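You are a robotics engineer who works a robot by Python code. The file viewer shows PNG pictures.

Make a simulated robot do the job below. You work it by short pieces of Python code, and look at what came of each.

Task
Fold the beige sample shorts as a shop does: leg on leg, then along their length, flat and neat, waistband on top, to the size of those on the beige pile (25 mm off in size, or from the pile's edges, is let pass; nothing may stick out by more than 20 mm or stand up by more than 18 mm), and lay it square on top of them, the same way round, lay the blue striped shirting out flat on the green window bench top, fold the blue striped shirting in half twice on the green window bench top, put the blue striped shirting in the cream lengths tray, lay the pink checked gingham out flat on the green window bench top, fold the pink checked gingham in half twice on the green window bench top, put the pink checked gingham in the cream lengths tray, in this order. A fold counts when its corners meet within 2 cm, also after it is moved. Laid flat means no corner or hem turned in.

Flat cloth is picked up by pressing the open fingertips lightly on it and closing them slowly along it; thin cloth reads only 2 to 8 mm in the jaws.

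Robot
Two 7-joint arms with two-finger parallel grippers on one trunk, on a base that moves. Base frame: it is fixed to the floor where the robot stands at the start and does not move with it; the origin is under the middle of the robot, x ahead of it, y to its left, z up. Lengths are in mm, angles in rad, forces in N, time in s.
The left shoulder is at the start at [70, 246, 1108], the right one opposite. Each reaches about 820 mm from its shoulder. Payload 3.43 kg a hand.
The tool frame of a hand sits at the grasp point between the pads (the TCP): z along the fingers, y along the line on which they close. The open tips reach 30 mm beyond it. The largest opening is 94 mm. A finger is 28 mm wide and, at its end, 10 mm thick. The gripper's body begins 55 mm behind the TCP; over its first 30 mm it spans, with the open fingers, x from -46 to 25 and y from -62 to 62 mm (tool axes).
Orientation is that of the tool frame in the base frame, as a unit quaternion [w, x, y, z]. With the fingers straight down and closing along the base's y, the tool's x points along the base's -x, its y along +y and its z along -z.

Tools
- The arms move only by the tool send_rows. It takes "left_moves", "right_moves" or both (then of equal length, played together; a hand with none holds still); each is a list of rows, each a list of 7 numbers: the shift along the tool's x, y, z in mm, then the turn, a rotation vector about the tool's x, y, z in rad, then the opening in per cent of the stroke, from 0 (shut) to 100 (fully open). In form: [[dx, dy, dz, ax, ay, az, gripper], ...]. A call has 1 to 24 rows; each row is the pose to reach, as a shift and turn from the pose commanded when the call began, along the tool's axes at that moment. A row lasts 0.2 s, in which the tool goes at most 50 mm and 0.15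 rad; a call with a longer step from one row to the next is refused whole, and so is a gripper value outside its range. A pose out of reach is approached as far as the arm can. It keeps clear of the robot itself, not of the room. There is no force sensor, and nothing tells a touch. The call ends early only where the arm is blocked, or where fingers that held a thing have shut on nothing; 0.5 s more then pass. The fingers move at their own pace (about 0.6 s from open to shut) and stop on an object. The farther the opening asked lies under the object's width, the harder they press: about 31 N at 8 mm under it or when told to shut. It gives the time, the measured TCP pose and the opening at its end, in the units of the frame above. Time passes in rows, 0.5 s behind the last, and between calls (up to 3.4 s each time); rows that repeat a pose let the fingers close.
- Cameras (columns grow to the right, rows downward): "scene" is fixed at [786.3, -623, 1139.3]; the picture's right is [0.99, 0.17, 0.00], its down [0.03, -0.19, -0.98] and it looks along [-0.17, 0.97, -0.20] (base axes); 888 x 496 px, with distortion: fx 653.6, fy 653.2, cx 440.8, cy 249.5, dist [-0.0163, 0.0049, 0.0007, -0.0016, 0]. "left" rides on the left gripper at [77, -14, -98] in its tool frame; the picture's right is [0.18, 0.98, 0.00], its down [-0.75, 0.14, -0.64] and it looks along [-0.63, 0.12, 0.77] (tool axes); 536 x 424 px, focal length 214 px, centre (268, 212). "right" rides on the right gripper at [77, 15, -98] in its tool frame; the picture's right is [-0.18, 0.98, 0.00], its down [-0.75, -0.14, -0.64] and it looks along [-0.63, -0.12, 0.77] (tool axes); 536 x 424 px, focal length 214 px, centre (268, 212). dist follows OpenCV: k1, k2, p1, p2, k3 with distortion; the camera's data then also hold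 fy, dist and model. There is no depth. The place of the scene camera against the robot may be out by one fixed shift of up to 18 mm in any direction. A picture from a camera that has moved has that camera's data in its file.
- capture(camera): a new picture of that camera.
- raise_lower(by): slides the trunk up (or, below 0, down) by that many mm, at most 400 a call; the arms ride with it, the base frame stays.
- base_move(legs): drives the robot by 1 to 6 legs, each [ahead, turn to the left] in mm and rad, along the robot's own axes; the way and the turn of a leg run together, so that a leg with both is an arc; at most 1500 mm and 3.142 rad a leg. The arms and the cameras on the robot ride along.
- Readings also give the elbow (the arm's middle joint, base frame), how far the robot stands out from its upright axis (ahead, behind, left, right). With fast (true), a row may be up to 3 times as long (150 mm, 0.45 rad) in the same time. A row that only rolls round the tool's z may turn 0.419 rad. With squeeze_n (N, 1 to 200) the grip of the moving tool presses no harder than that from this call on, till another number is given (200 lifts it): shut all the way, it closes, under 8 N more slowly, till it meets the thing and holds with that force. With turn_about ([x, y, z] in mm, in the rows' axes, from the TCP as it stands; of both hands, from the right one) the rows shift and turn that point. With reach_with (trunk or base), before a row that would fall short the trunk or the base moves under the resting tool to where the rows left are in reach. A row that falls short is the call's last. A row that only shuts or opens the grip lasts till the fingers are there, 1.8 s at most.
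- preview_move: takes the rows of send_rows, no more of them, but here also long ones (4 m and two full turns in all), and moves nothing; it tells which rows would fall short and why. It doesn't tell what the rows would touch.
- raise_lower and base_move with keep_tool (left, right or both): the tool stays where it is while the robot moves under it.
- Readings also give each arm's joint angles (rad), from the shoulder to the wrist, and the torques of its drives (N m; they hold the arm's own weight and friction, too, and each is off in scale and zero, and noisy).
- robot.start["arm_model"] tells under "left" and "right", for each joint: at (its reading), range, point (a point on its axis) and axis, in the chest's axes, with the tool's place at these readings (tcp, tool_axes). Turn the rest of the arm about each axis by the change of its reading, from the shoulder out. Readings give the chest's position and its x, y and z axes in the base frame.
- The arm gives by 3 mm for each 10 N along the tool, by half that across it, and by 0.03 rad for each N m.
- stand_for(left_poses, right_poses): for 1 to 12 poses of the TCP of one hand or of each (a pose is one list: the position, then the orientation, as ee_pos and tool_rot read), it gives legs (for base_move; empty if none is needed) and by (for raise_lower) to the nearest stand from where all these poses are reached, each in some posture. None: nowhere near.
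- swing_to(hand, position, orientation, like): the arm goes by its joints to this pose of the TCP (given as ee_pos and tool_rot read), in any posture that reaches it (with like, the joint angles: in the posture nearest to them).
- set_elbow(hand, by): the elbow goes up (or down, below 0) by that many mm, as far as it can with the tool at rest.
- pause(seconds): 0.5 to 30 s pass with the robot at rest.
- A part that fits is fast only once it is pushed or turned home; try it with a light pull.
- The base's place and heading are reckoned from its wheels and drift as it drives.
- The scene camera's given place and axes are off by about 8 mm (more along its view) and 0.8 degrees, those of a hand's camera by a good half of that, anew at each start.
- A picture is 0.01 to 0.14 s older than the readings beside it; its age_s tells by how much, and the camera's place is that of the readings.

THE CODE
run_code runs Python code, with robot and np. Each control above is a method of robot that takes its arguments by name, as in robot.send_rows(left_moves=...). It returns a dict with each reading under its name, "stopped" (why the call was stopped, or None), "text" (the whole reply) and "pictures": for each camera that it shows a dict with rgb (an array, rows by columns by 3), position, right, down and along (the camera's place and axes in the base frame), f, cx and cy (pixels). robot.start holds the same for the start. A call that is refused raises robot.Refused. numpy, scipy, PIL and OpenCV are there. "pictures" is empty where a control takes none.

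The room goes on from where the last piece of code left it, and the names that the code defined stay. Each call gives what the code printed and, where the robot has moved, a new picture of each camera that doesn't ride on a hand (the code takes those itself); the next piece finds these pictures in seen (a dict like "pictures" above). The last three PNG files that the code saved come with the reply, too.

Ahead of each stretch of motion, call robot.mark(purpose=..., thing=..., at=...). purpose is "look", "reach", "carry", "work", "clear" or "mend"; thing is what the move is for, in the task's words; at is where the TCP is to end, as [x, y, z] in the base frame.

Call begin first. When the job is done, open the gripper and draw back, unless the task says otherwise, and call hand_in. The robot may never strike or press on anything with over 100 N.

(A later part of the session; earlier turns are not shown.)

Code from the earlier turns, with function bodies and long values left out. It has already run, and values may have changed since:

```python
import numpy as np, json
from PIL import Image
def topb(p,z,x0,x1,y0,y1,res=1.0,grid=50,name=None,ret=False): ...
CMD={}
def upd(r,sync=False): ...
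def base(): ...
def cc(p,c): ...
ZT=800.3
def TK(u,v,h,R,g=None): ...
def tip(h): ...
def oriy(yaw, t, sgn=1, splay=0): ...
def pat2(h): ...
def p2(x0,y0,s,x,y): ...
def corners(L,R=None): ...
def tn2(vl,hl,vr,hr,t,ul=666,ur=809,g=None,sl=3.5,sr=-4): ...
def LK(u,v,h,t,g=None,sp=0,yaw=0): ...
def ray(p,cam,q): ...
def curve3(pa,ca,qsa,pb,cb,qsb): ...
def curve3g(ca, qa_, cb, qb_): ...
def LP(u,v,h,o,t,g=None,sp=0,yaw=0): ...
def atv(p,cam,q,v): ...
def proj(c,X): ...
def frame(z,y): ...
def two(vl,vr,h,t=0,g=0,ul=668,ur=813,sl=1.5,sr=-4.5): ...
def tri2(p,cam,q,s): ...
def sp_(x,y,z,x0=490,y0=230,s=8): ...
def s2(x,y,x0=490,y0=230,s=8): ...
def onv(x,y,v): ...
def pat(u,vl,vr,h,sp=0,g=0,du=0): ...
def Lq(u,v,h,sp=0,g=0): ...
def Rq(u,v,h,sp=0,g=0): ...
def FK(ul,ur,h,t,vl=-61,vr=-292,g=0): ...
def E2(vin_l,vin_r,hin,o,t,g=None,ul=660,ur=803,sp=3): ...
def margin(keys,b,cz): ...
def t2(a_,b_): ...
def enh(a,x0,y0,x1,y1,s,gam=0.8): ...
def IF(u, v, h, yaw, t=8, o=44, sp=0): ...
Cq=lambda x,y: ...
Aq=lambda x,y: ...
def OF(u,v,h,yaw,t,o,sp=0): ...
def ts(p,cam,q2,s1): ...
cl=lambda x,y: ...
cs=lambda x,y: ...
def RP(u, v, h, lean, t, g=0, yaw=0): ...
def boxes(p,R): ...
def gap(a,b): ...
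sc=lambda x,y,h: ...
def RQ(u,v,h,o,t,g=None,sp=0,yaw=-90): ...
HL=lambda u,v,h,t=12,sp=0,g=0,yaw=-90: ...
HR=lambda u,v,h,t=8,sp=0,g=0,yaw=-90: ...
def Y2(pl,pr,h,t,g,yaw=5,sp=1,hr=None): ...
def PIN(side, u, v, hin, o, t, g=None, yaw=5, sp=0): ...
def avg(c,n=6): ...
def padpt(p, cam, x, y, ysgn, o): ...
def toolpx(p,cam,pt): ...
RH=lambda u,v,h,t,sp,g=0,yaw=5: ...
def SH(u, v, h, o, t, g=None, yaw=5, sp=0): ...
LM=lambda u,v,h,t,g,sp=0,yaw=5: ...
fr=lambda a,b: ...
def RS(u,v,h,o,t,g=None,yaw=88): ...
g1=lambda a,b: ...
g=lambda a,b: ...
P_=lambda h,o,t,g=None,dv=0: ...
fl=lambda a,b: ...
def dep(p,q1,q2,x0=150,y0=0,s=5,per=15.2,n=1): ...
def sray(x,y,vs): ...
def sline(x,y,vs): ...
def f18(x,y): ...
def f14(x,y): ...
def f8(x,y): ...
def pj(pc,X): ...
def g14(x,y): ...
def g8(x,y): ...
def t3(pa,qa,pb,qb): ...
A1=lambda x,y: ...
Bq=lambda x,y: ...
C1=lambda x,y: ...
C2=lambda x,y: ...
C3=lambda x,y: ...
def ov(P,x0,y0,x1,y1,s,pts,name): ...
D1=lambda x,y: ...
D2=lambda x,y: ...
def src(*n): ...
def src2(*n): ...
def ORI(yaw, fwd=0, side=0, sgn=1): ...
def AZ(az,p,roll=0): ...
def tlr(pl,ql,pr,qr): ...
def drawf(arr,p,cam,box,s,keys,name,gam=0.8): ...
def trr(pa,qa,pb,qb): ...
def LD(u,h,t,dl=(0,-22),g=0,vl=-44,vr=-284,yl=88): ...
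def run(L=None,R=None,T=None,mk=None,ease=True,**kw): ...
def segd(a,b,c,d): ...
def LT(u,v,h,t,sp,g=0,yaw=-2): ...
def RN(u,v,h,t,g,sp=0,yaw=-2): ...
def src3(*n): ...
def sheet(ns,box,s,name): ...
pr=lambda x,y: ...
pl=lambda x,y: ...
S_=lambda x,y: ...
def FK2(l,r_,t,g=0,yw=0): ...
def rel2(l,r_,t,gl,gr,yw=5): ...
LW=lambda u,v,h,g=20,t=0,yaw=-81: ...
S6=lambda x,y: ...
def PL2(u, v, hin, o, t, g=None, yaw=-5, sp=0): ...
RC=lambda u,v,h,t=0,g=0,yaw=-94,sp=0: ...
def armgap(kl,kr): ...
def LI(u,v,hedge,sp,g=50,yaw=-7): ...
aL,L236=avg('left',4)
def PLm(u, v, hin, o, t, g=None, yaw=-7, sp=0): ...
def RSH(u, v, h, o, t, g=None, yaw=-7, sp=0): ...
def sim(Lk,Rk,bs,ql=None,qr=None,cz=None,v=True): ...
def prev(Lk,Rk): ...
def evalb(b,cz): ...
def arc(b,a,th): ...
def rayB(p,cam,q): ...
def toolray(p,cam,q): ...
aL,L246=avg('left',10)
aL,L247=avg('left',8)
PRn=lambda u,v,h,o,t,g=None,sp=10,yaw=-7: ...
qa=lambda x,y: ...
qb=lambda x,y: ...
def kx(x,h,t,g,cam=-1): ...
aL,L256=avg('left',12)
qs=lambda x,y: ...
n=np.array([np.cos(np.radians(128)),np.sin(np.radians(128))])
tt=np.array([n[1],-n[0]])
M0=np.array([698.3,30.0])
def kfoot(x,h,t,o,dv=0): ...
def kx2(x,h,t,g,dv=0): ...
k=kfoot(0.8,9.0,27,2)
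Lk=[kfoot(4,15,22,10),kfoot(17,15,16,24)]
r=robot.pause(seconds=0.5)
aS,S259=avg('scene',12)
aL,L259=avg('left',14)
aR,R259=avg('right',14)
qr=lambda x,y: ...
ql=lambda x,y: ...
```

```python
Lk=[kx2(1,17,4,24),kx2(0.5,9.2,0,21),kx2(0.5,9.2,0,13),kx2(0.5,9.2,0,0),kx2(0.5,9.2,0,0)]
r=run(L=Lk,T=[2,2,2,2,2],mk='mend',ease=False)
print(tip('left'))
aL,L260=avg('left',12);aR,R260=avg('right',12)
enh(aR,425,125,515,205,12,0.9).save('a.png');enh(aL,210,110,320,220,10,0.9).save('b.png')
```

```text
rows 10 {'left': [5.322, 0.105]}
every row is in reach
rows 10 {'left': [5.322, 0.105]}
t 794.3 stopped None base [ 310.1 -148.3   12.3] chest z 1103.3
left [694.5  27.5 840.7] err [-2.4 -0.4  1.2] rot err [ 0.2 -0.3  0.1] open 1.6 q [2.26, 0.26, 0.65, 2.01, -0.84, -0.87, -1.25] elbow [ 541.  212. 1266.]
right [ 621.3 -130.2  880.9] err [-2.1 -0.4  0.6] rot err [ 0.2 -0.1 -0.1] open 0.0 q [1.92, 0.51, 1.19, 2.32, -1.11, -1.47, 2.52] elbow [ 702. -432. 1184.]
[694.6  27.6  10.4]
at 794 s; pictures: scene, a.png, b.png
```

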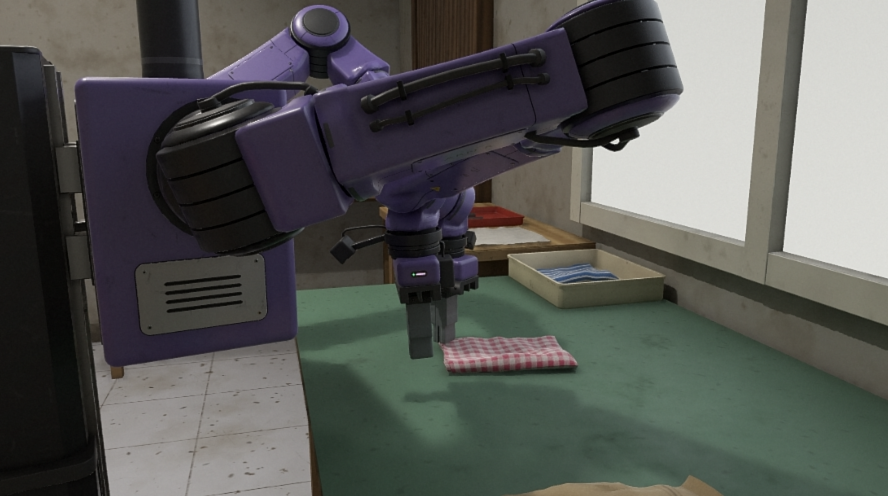

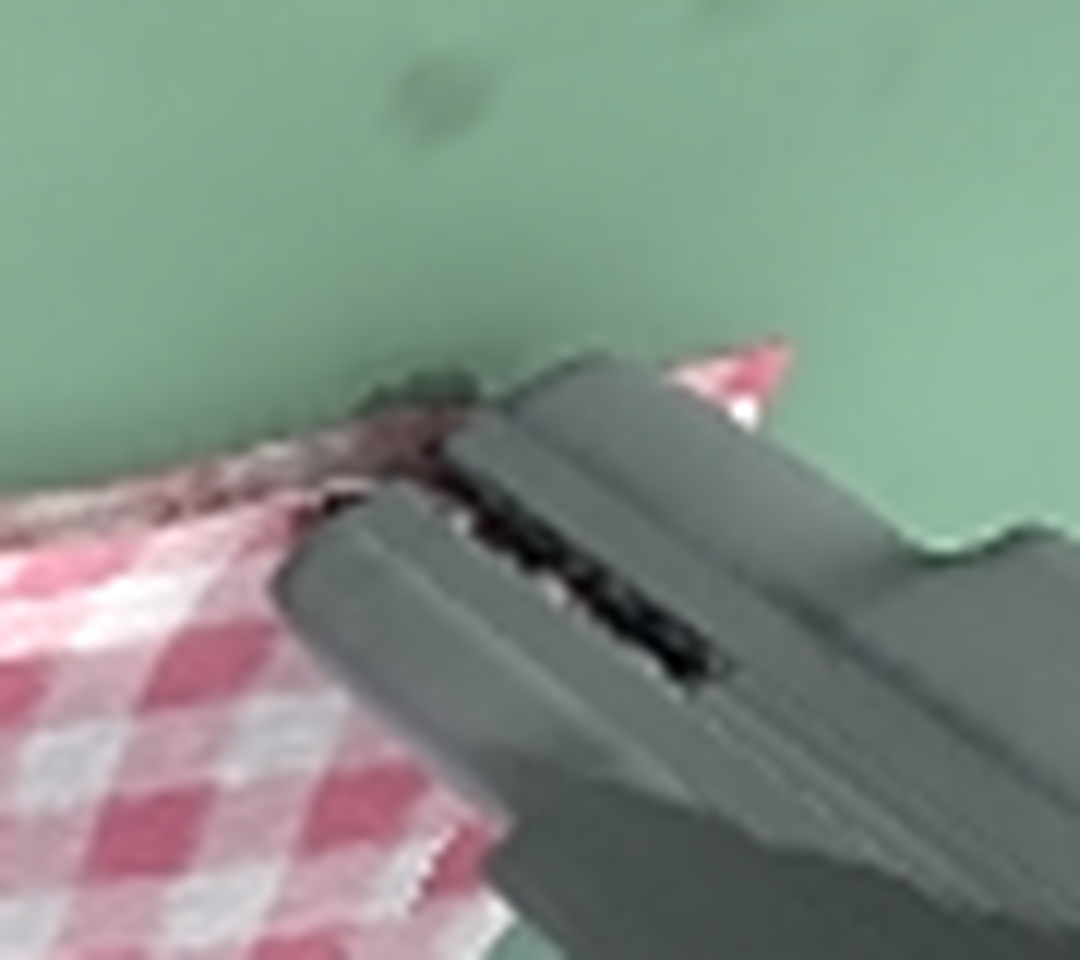

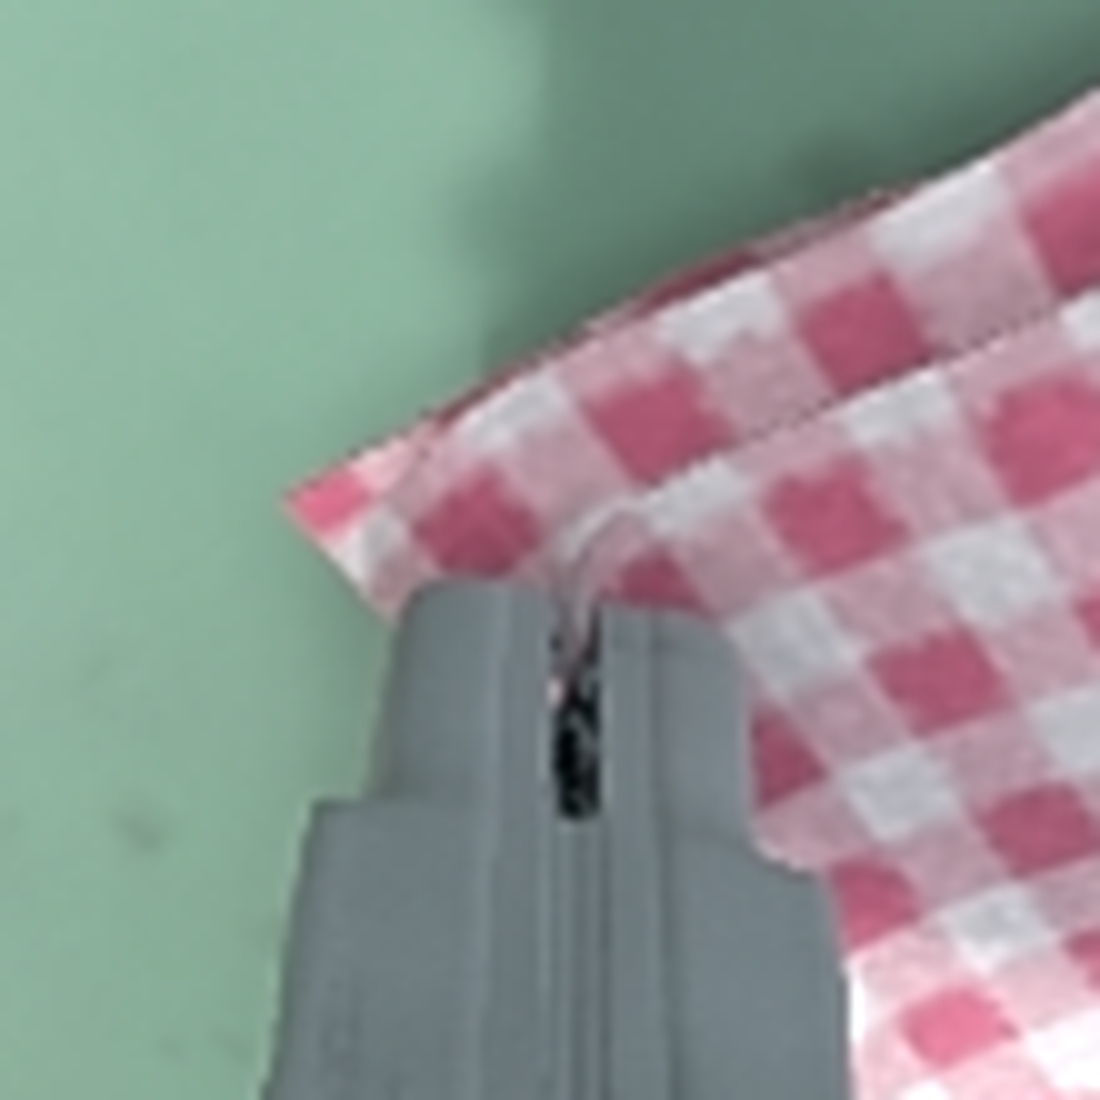

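```python
Lk=[kx2(-0.5,15,12,0),kx2(-6,24,28,0),kx2(-15,33,42,0),kx2(-27,37,52,0),kx2(-36,36,55,0)]
sim(Lk,[tuple(CMD['right'])]*5,[base()]*5)
r=run(L=Lk,T=[2,3,3,2,2],mk='mend')
print(tip('left'))
aS,S261=avg('scene',8);aL,L261=avg('left',12);aR,R261=avg('right',12)
enh(aS,420,300,500,380,12).save('c.png');enh(aR,400,125,536,235,8,0.9).save('a.png');enh(aL,190,80,350,220,7,0.9).save('b.png')
```

```text
b [ 310. -148.   12.] gap 70 arm 199 L [ 2.3   0.4   0.59  2.14 -1.06 -0.63 -1.27] 0 R [ 1.91  0.5   1.19  2.31 -1.1  -1.48  2.52] 0
b [ 310. -148.   12.] gap 77 arm 234 L [ 2.3   0.61  0.52  2.26 -1.49 -0.37 -1.17] 0 R [ 1.91  0.5   1.19  2.31 -1.1  -1.48  2.52] 0
b [ 310. -148.   12.] gap 84 arm 258 L [ 2.11  0.92  0.63  2.31 -1.91 -0.33 -1.06] 0 R [ 1.91  0.5   1.19  2.31 -1.1  -1.48  2.52] 0
b [ 310. -148.   12.] gap 88 arm 266 L [ 1.88  1.07  0.79  2.3  -2.17 -0.25 -1.03] 0 R [ 1.91  0.5   1.19  2.31 -1.1  -1.48  2.52] 0
b [ 310. -148.   12.] gap 86 arm 267 L [ 1.75  1.09  0.9   2.28 -2.28 -0.22 -0.99] 0 R [ 1.91  0.5   1.19  2.31 -1.1  -1.48  2.52] 0
rows 12 {'left': [4.825, 0.114]}
every row is in reach
rows 12 {'left': [4.825, 0.114]}
t 797.2 stopped None base [ 310.1 -148.3   12.3] chest z 1102.8
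left [702.1  18.6 855.1] err [-2.1  0.1  1.6] rot err [-0.2 -0.3  0.2] open 1.6 q [1.8, 1.07, 0.85, 2.28, -2.38, -0.21, -0.87] elbow [ 427.  379. 1119.]
right [ 621.3 -130.1  880.9] err [-2.2 -0.3  0.6] rot err [ 0.2 -0.1 -0.1] open 0.0 q [1.92, 0.51, 1.19, 2.32, -1.1, -1.48, 2.52] elbow [ 702. -432. 1183.]
[717.3  -0.8  37.7]
at 797 s; pictures: scene, c.png, a.png, b.png
```

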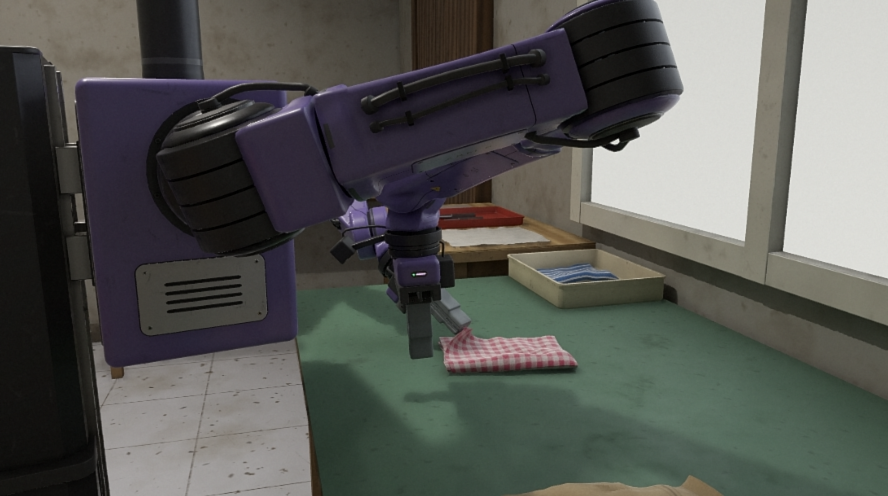

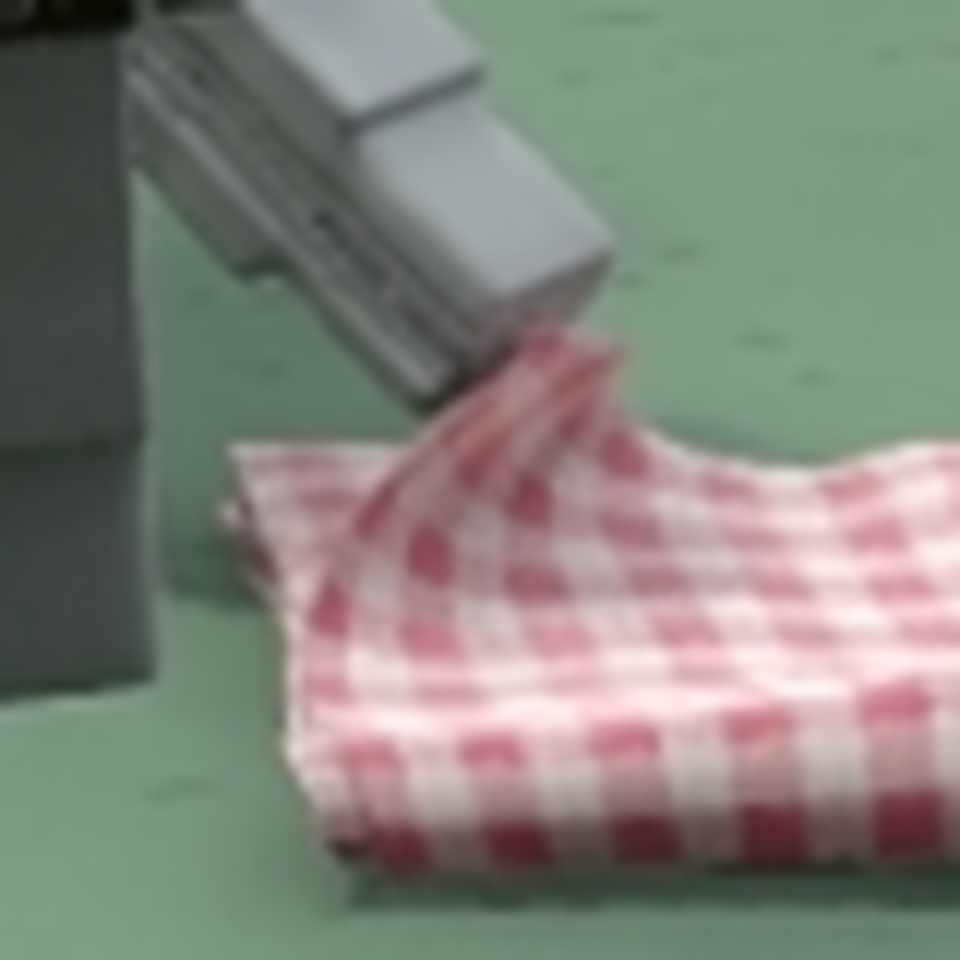

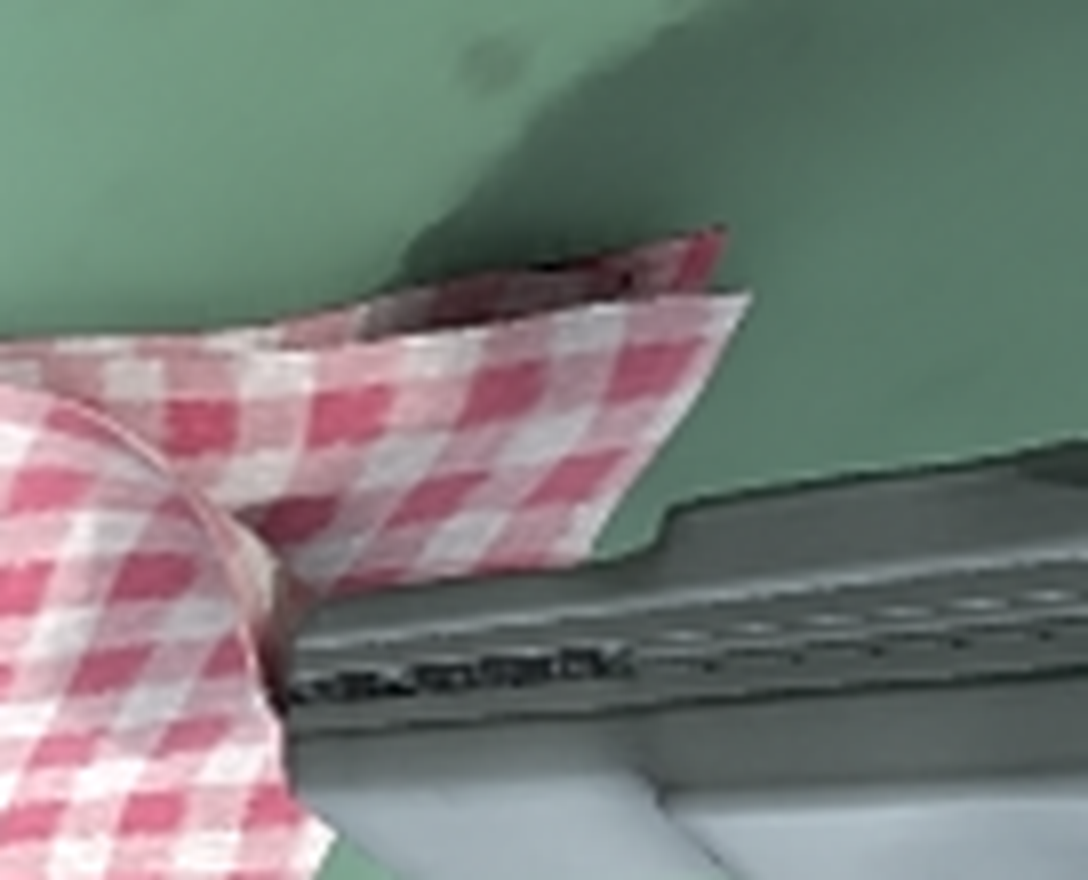

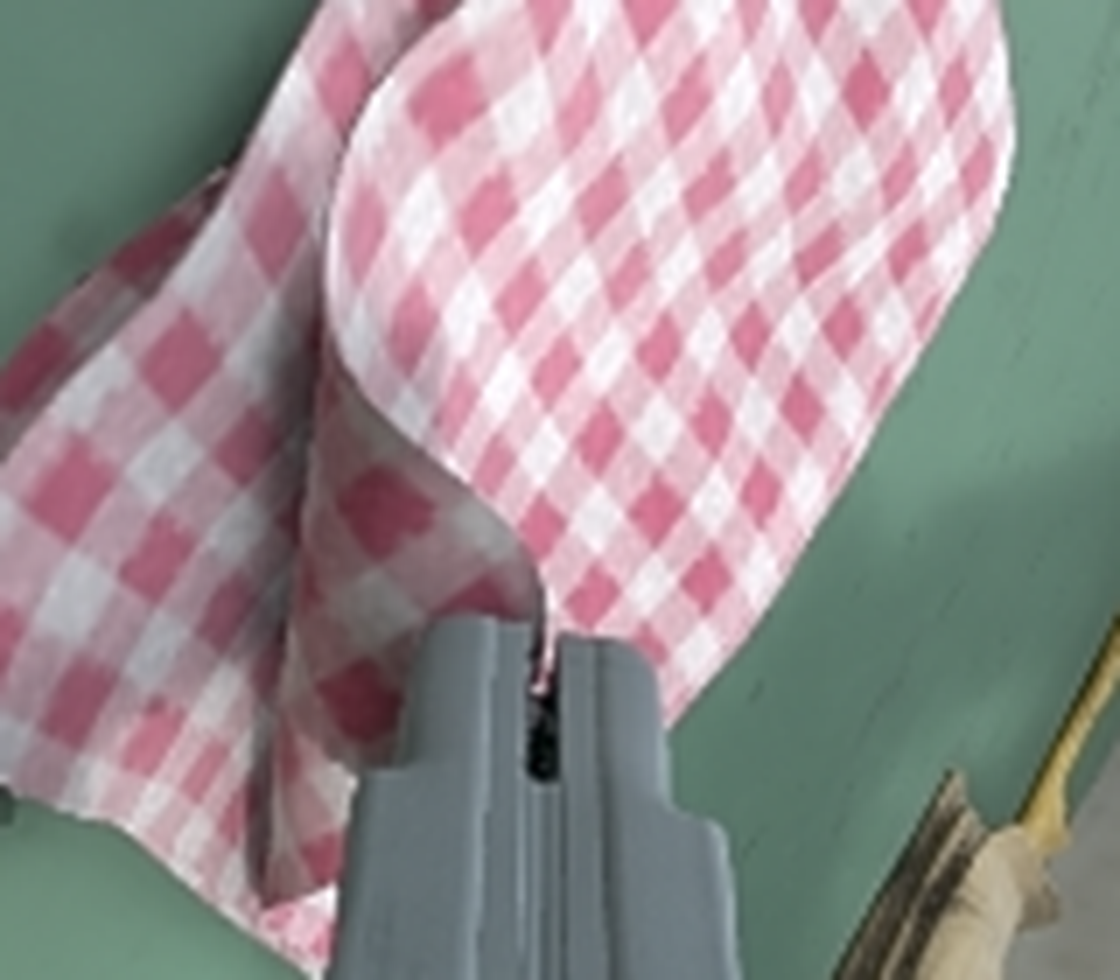

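```python
def prof(p,pts,x0=0.,z0=23.5,win=(190,80,7)):
    # free edge: arc length from the tip grows sqrt2 times as fast as x
    prev=np.array([x0,0,z0]);out=[]
    for q in pts:
        o,d=toolray(p,'left',p2(*win,*q));xs=np.arange(prev[0]+0.1,prev[0]+30,0.05);X=o+np.outer((xs-o[0])/d[0],d)
        e=np.linalg.norm(X[:,1:]-prev[1:],axis=1)-(xs-prev[0]);i=np.where(e<=0)[0]
        i=i[0] if len(i) else np.argmin(e);Xn=X[i];print(q,Xn.round(1),'slope',round(np.degrees(np.arctan2(-(Xn[1]-prev[1]),Xn[2]-prev[2]))),round(e[i],1));prev=Xn
for x0,z0 in((0,23.5),(2,23.5),(-2,23.5)):
    print(x0,z0);prof(L261,[(545,600),(520,540),(450,470),(375,405),(332,320),(330,200),(375,90)],x0,z0)
print('earlier');prof(L256,[(533,600),(505,540),(465,480),(435,420),(428,370),(445,310),(490,245)],-4,23.5)
```

```text
0 23.5
(545, 600) [13.2  0.9 36.6] slope -4 -0.1
(520, 540) [17.8 -2.5 39.5] slope 50 -0.1
(450, 470) [ 25.3 -10.5  35.8] slope 115 1.3
(375, 405) [ 31.6 -18.   32.2] slope 116 2.0
(332, 320) [ 37.3 -22.7  35.3] slope 57 -0.1
(330, 200) [ 45.  -24.4  42.7] slope 13 -0.1
(375, 90) [ 52.8 -21.9  49.9] slope -19 -0.2
2 23.5
(545, 600) [13.9  0.8 35.3] slope -4 -0.0
(520, 540) [18.4 -2.6 38.2] slope 49 -0.1
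(450, 470) [ 25.9 -10.5  34.6] slope 115 1.3
(375, 405) [ 32.1 -17.9  31. ] slope 116 2.0
(332, 320) [ 37.7 -22.6  34. ] slope 58 -0.1
(330, 200) [ 45.3 -24.3  41.4] slope 13 -0.0
(375, 90) [ 53.1 -21.8  48.7] slope -18 -0.0
-2 23.5
(545, 600) [12.6  1.1 37.9] slope -4 -0.1
(520, 540) [17.2 -2.4 40.9] slope 50 -0.1
(450, 470) [ 24.8 -10.4  37.1] slope 115 1.3
(375, 405) [ 31.1 -18.   33.5] slope 115 2.0
(332, 320) [ 36.8 -22.8  36.5] slope 57 -0.1
(330, 200) [ 44.6 -24.5  44.1] slope 13 -0.0
(375, 90) [ 52.5 -22.   51.6] slope -18 -0.0
earlier
(533, 600) [ 12.4 -14.7  30.6] slope 64 -0.1
(505, 540) [ 17.3 -18.9  33. ] slope 60 -0.1
(465, 480) [ 22.6 -24.1  33.7] slope 83 -0.0
(435, 420) [ 27.3 -28.3  35.8] slope 62 -0.0
(428, 370) [ 31.  -30.   39.1] slope 28 -0.0
(445, 310) [ 35.8 -29.6  43.8] slope -5 -0.1
(490, 245) [ 41.6 -26.4  48.6] slope -34 -0.1
at 797 s; pictures: none, as the robot has not moved
```

```python
Lk=[kx2(-44,35.5,56,0),kx2(-44,35.5,56,0),kx2(-26,37,53,0),kx2(-9,28,50,0,1),kx2(3.5,17,47,0,3),kx2(5,16,47,0,4.5),kfoot(5.5,15.3,45,15,4.5),kfoot(6,15.3,44,18,4.5),kfoot(21,27,41,18,4.5),kfoot(25,42,30,18,4.5)]
r=run(L=Lk,T=[2,3,2,2,2,1,2,1,2,2],mk='mend',ease=False)
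r=robot.pause(seconds=1.5);upd(r)
print(tip('left'))
aS,S262=avg('scene',12);aL,L262=avg('left',14);aR,R262=avg('right',14)
enh(aS,432,328,480,380,18).save('c.png');enh(aR,445,145,500,195,20,0.9).save('a.png');enh(aL,220,130,290,190,16,0.9).save('b.png')
```

```text
rows 19 {'left': [9.265, 0.096]}
every row is in reach
rows 19 {'left': [9.265, 0.096]}
t 802.1 stopped None base [ 310.1 -148.4   12.3] chest z 1102.2
left [674.9  57.4 873.5] err [-2.4 -0.   0.7] rot err [-0.2 -0.4  0. ] open 17.8 q [2.62, 0.22, 0.2, 2.34, -1.9, 0.22, -0.84] elbow [ 473.  198. 1335.]
right [ 621.3 -129.9  880.9] err [-2.2 -0.1  0.6] rot err [ 0.2 -0.1 -0.1] open 0.0 q [1.92, 0.51, 1.19, 2.32, -1.1, -1.48, 2.52] elbow [ 702. -432. 1183.]
[684.2  44.2  47.2]
at 804 s; pictures: scene, c.png, a.png, b.png
```

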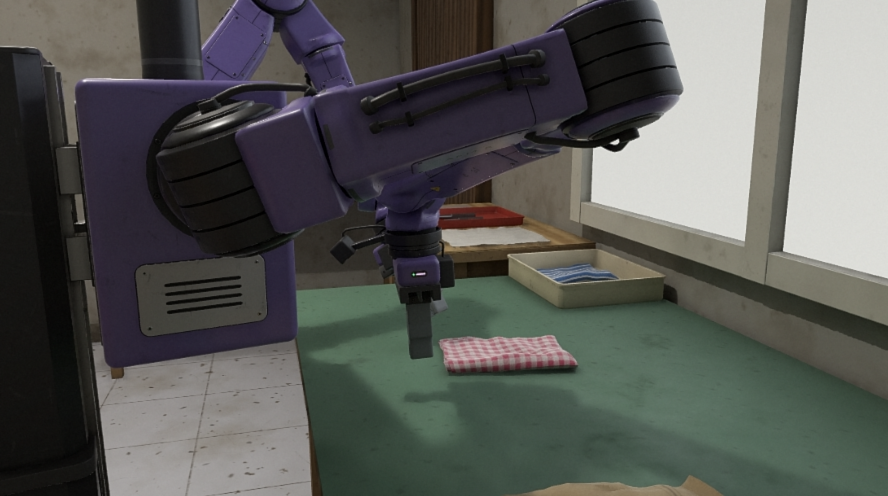

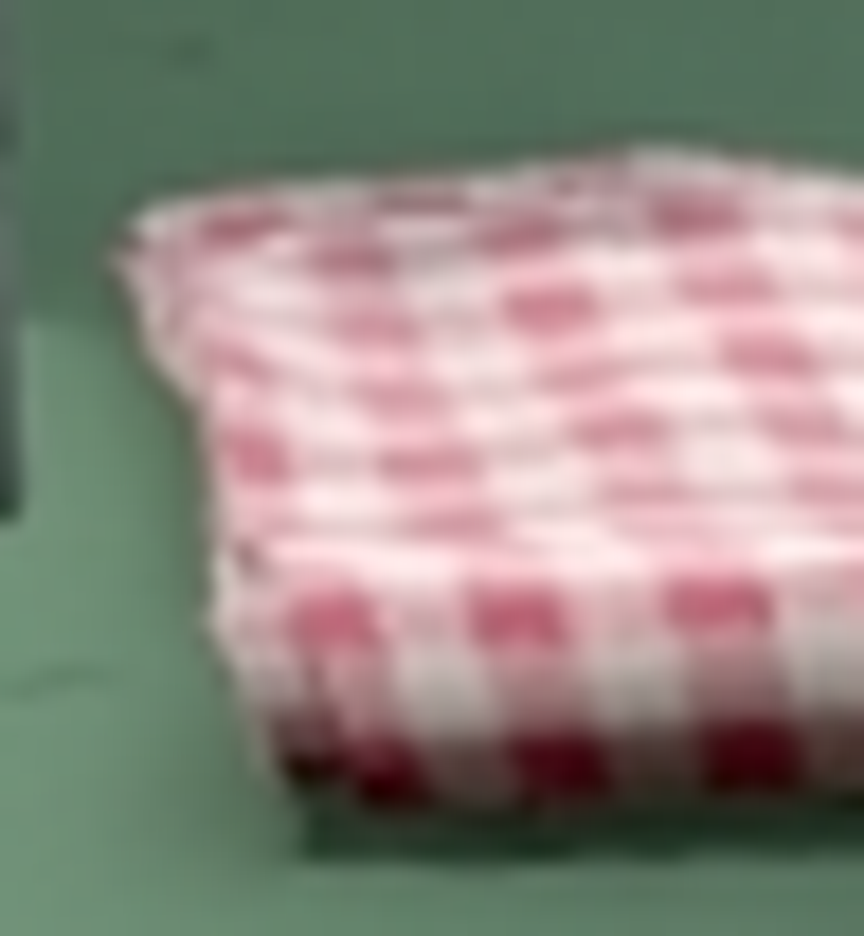

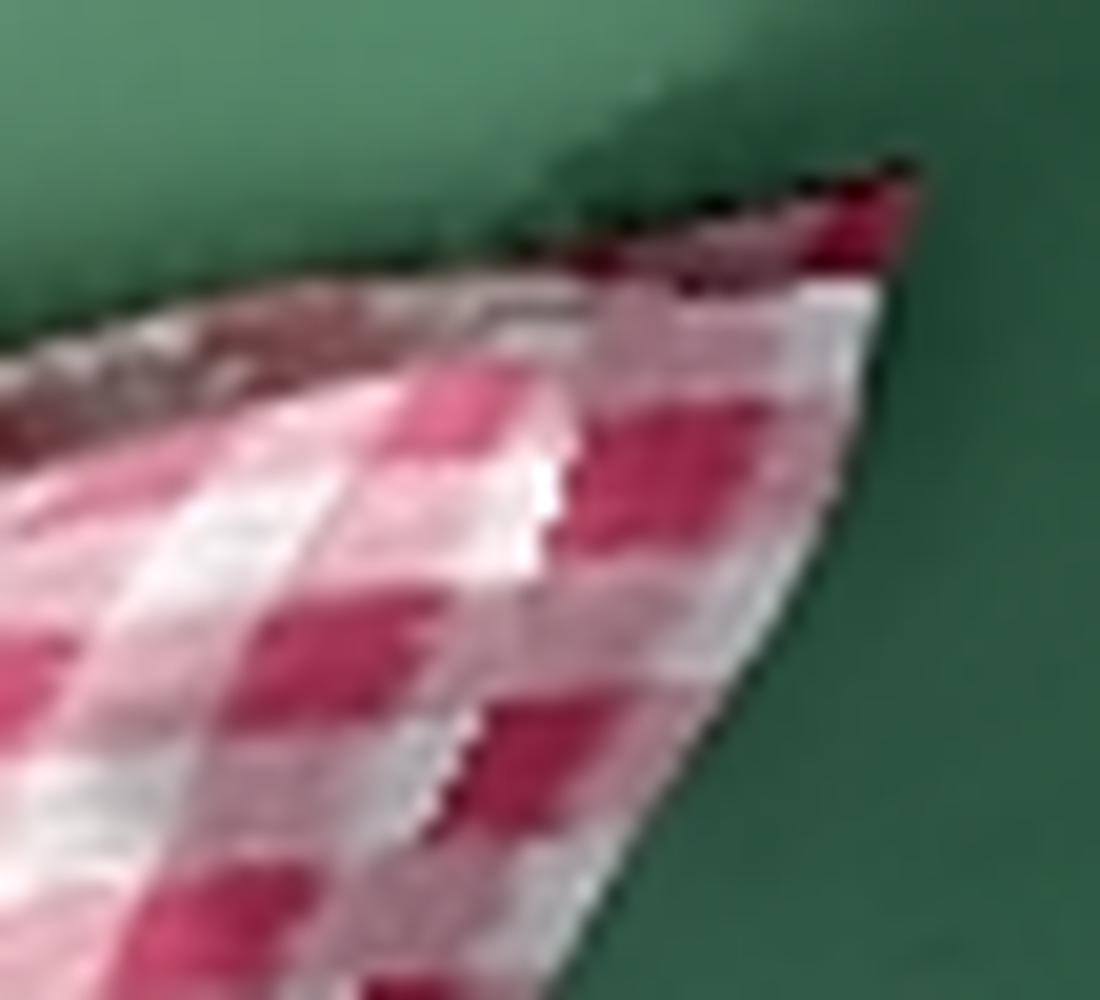

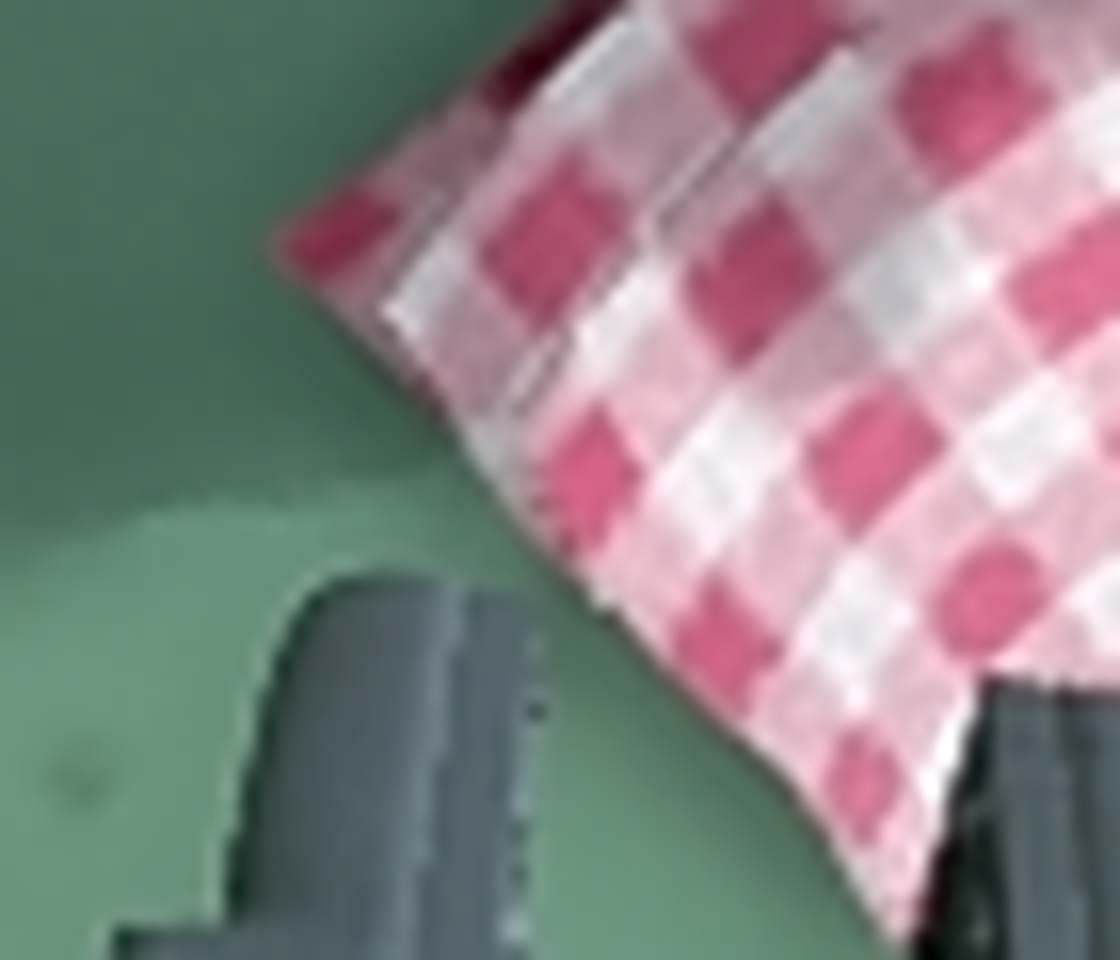

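```python
qr=lambda x,y:p2(445,145,20,x,y);ql=lambda x,y:p2(220,130,16,x,y)
P={}
for nm,a,b in[('NL',(270,248),(922,167)),('FR',(380,315),(884,278)),('NR',(497,430),(590,362)),('r7',(757,280),(325,665)),('e7',(588,480),(455,412))]:
    P[nm],res=tlr(L262,ql(*a),R262,qr(*b));print(nm,P[nm],res)
print('NR-NL',np.linalg.norm(P['NR']-P['NL']))
enh(aL,130,0,536,260,3,0.9).save('a.png');topb(cc(L262,'left'),ZT+6,660,900,-140,80,0.22,20,'b')
```

```text
NL [691.1  49.1  -1.6] [0.2, 0.2]
FR [692.4  44.7   3.3] [0.2, 0.2]
NR [692.2  33.8   3.7] [0.4, 0.4]
r7 [707.   27.3   3.7] [0.3, 0.3]
e7 [692.8  28.    4.7] [0.2, 0.2]
NR-NL 16.22929450099419
at 804 s; pictures: a.png, b.png
```

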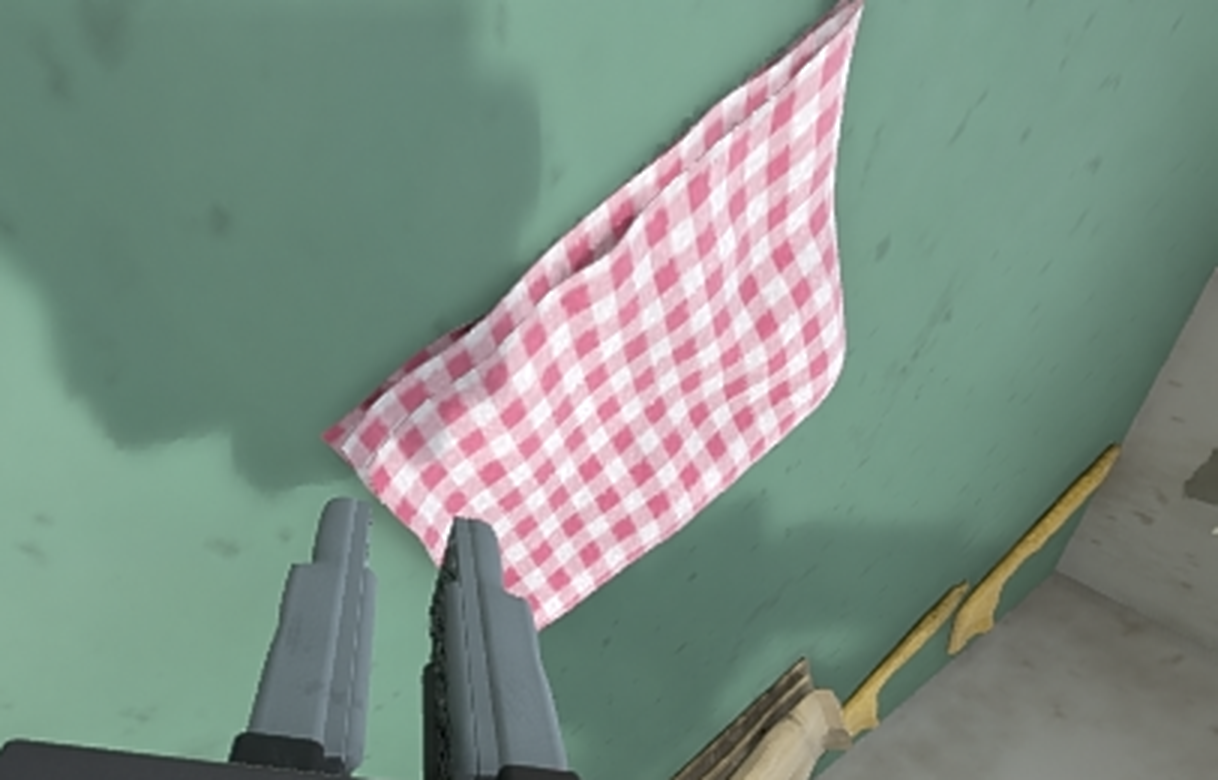

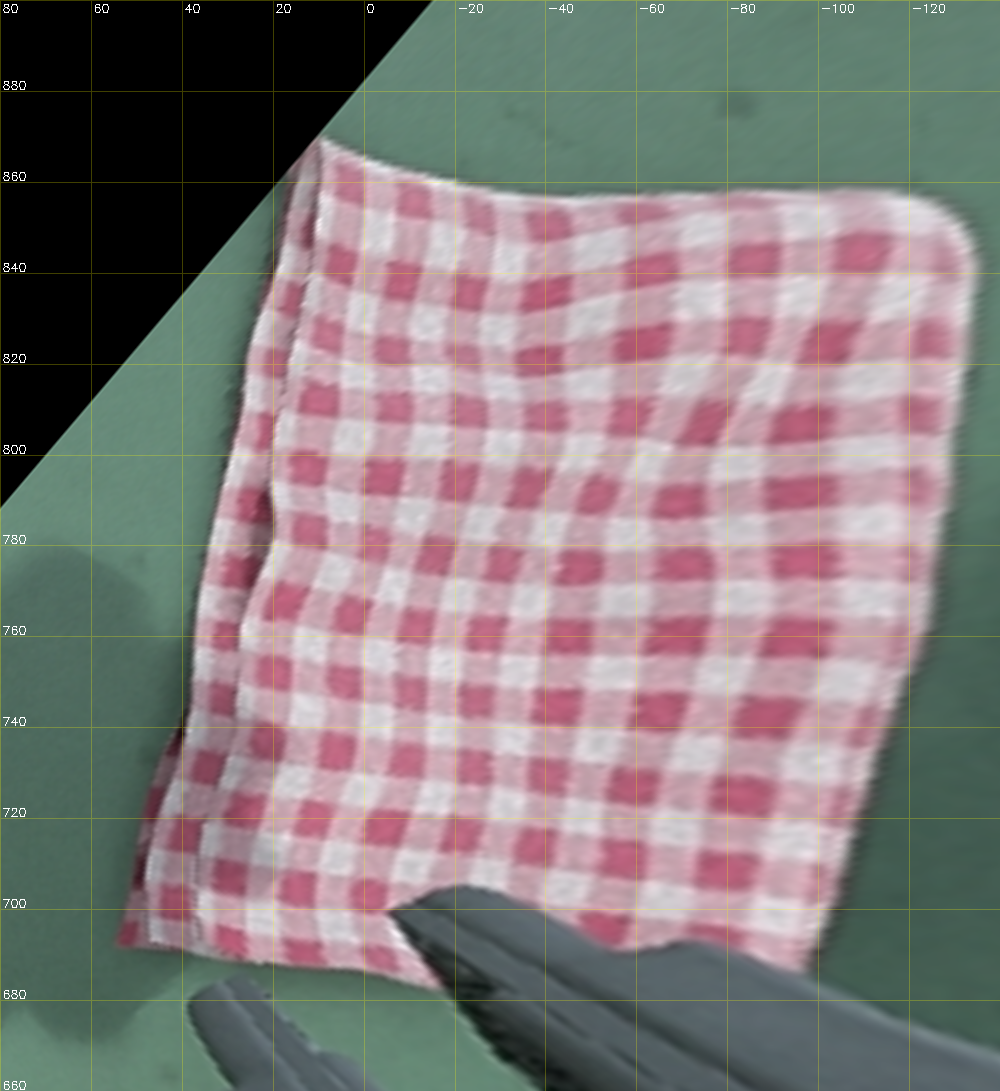

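```python
for nm,p,c in(('a',L247,'left'),('b',L246,'left')):
    topb(cc(p,c),0,-1300,700,-1500,700,2.0,200,nm)
Image.fromarray(L247['rgb']).resize((1072,848),Image.LANCZOS).save('c.png')
print(robot.start['text'][:1500])
```

```text
time: 0.0
left_ee_pos: [366.6, 435.3, 1080.7]
left_tool_rot: [0.0, 0.0, 1.0, 0.0]
left_opening: 94.0
left_joint angles: [2.824, -0.319, -0.84, 2.005, 0.887, -1.414, -0.579]
left_joint torques: [9.87, -1.69, -3.89, -6.6, -0.02, -0.03, 0.06]
left_elbow: [177.0, 176.0, 1370.0]
right_ee_pos: [358.2, 17.2, 1107.5]
right_tool_rot: [-0.001, 0.001, 1.0, 0.001]
right_opening: 94.0
right_joint angles: [2.653, 0.215, 1.094, 1.808, -0.08, -1.571, 1.642]
right_joint torques: [14.44, 4.17, 3.11, -7.2, 0.06, 0.0, -0.05]
right_elbow: [217.0, -282.0, 1357.0]
trunk travel left (down, up): [-688.0, 152.0]
robot x, y, heading: [1.2, 0.1, 0.003]
stands out: [420.0, 270.0, 500.0, 340.0]
chest position: [0.2, -0.0, 1108.0]
chest axes: [[1.0, 0.0, -0.0002], [0.0, 1.0, 0.0], [0.0002, 0.0, 1.0]]
at 804 s; pictures: a.png, b.png, c.png
```

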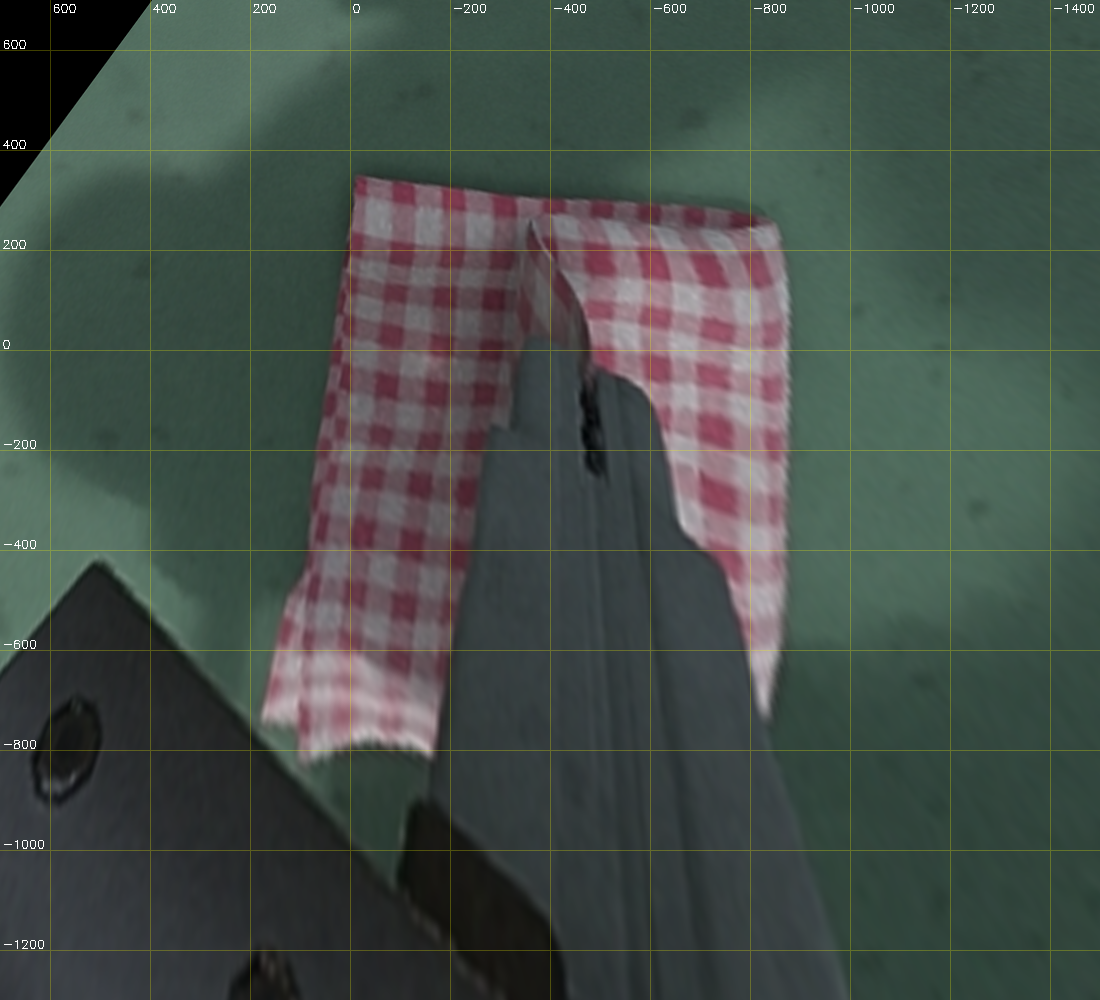

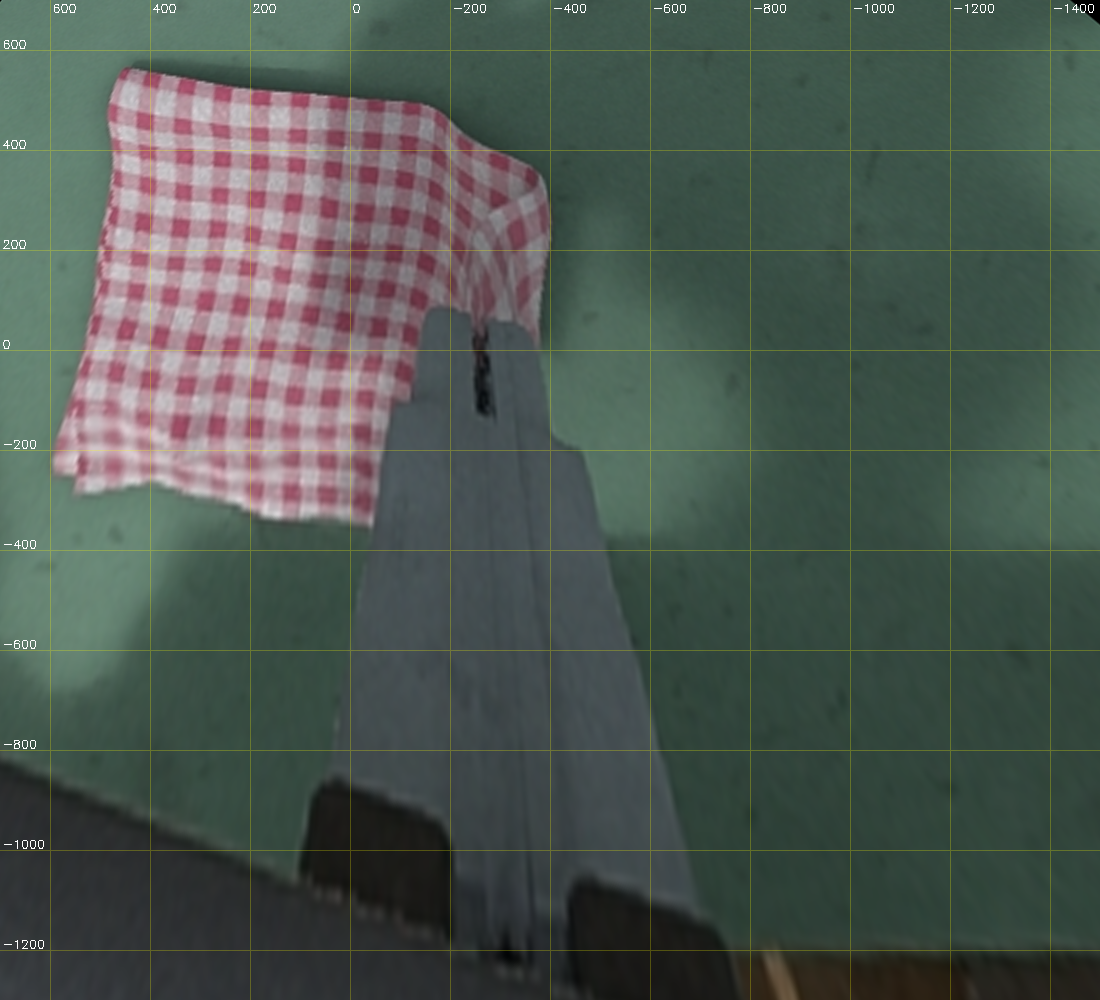

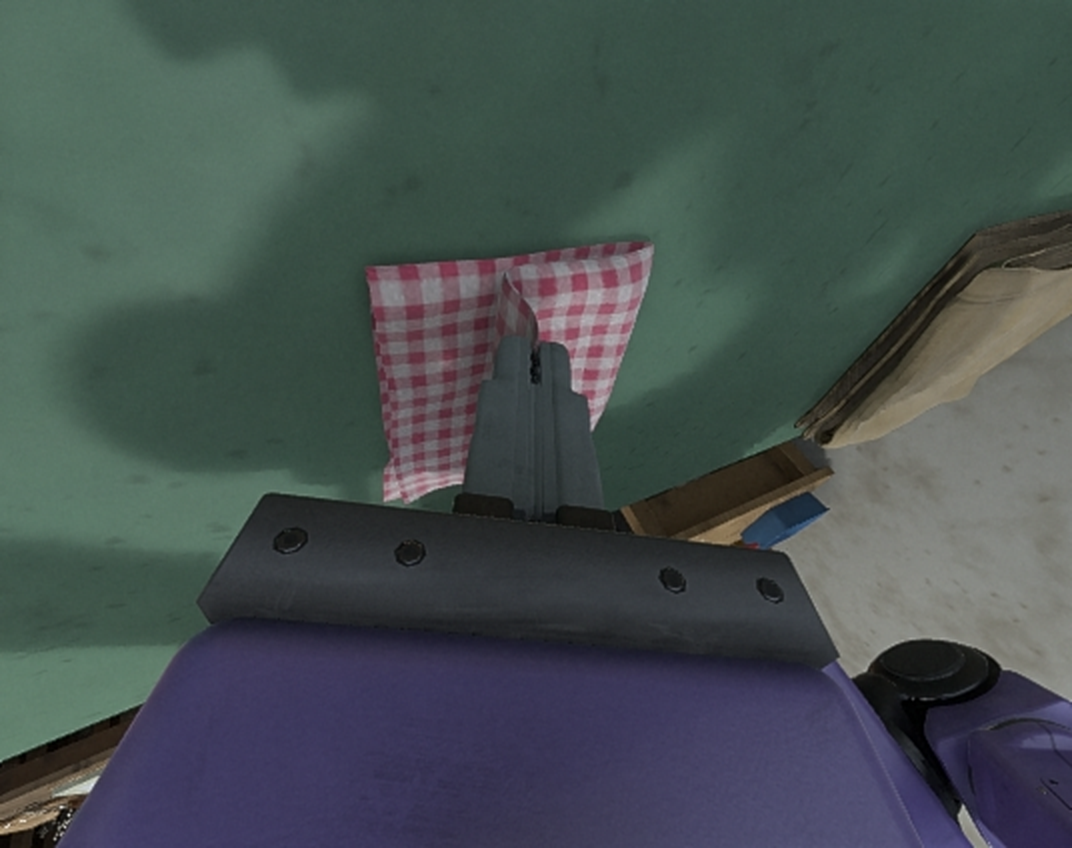

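```python
print('table corner',t3(L246,(890,577),L247,(832,471)))
print('table corner',t3(L246,(890,577),L236,(938,642)) if 'L236' in globals() else '')
for p,q in((L246,(890,577)),(L247,(832,471)),(L246,(620,520))):
    o,d=rayB(p,'left',q);print(o.round(),d.round(3))
# side-by-side hands: closing along u, cameras outward; t>0 leans toward the robot
def LE(u,v,h,t,g,sp=0,yaw=90): return TK(u,v,h,oriy(yaw,-t,-1,-sp),g)
def RE(u,v,h,t,g,sp=0,yaw=90): return TK(u,v,h,oriy(yaw,-t,1,sp),g)
k=LE(480,0,0,45,0,5);print(k[1].round(2));k=RE(480,0,0,45,0,5);print(k[1].round(2))
```

```text
table corner (array([  21.9, -995.3,  -21.2]), [4.3, 4.3])
table corner (array([1346.5,  249.5,  325.5]), [14.7, 14.7])
[ 952. -107.  222.] [-0.712 -0.678 -0.183]
[966.  21. 154.] [-0.674 -0.728 -0.127]
[ 952. -107.  222.] [-0.874 -0.28  -0.398]
[[ 0.06  0.71  0.7 ]
 [ 1.   -0.   -0.09]
 [-0.06  0.71 -0.7 ]]
[[ 0.06 -0.71  0.7 ]
 [-1.    0.    0.09]
 [-0.06 -0.71 -0.7 ]]
at 804 s; pictures: none, as the robot has not moved
```

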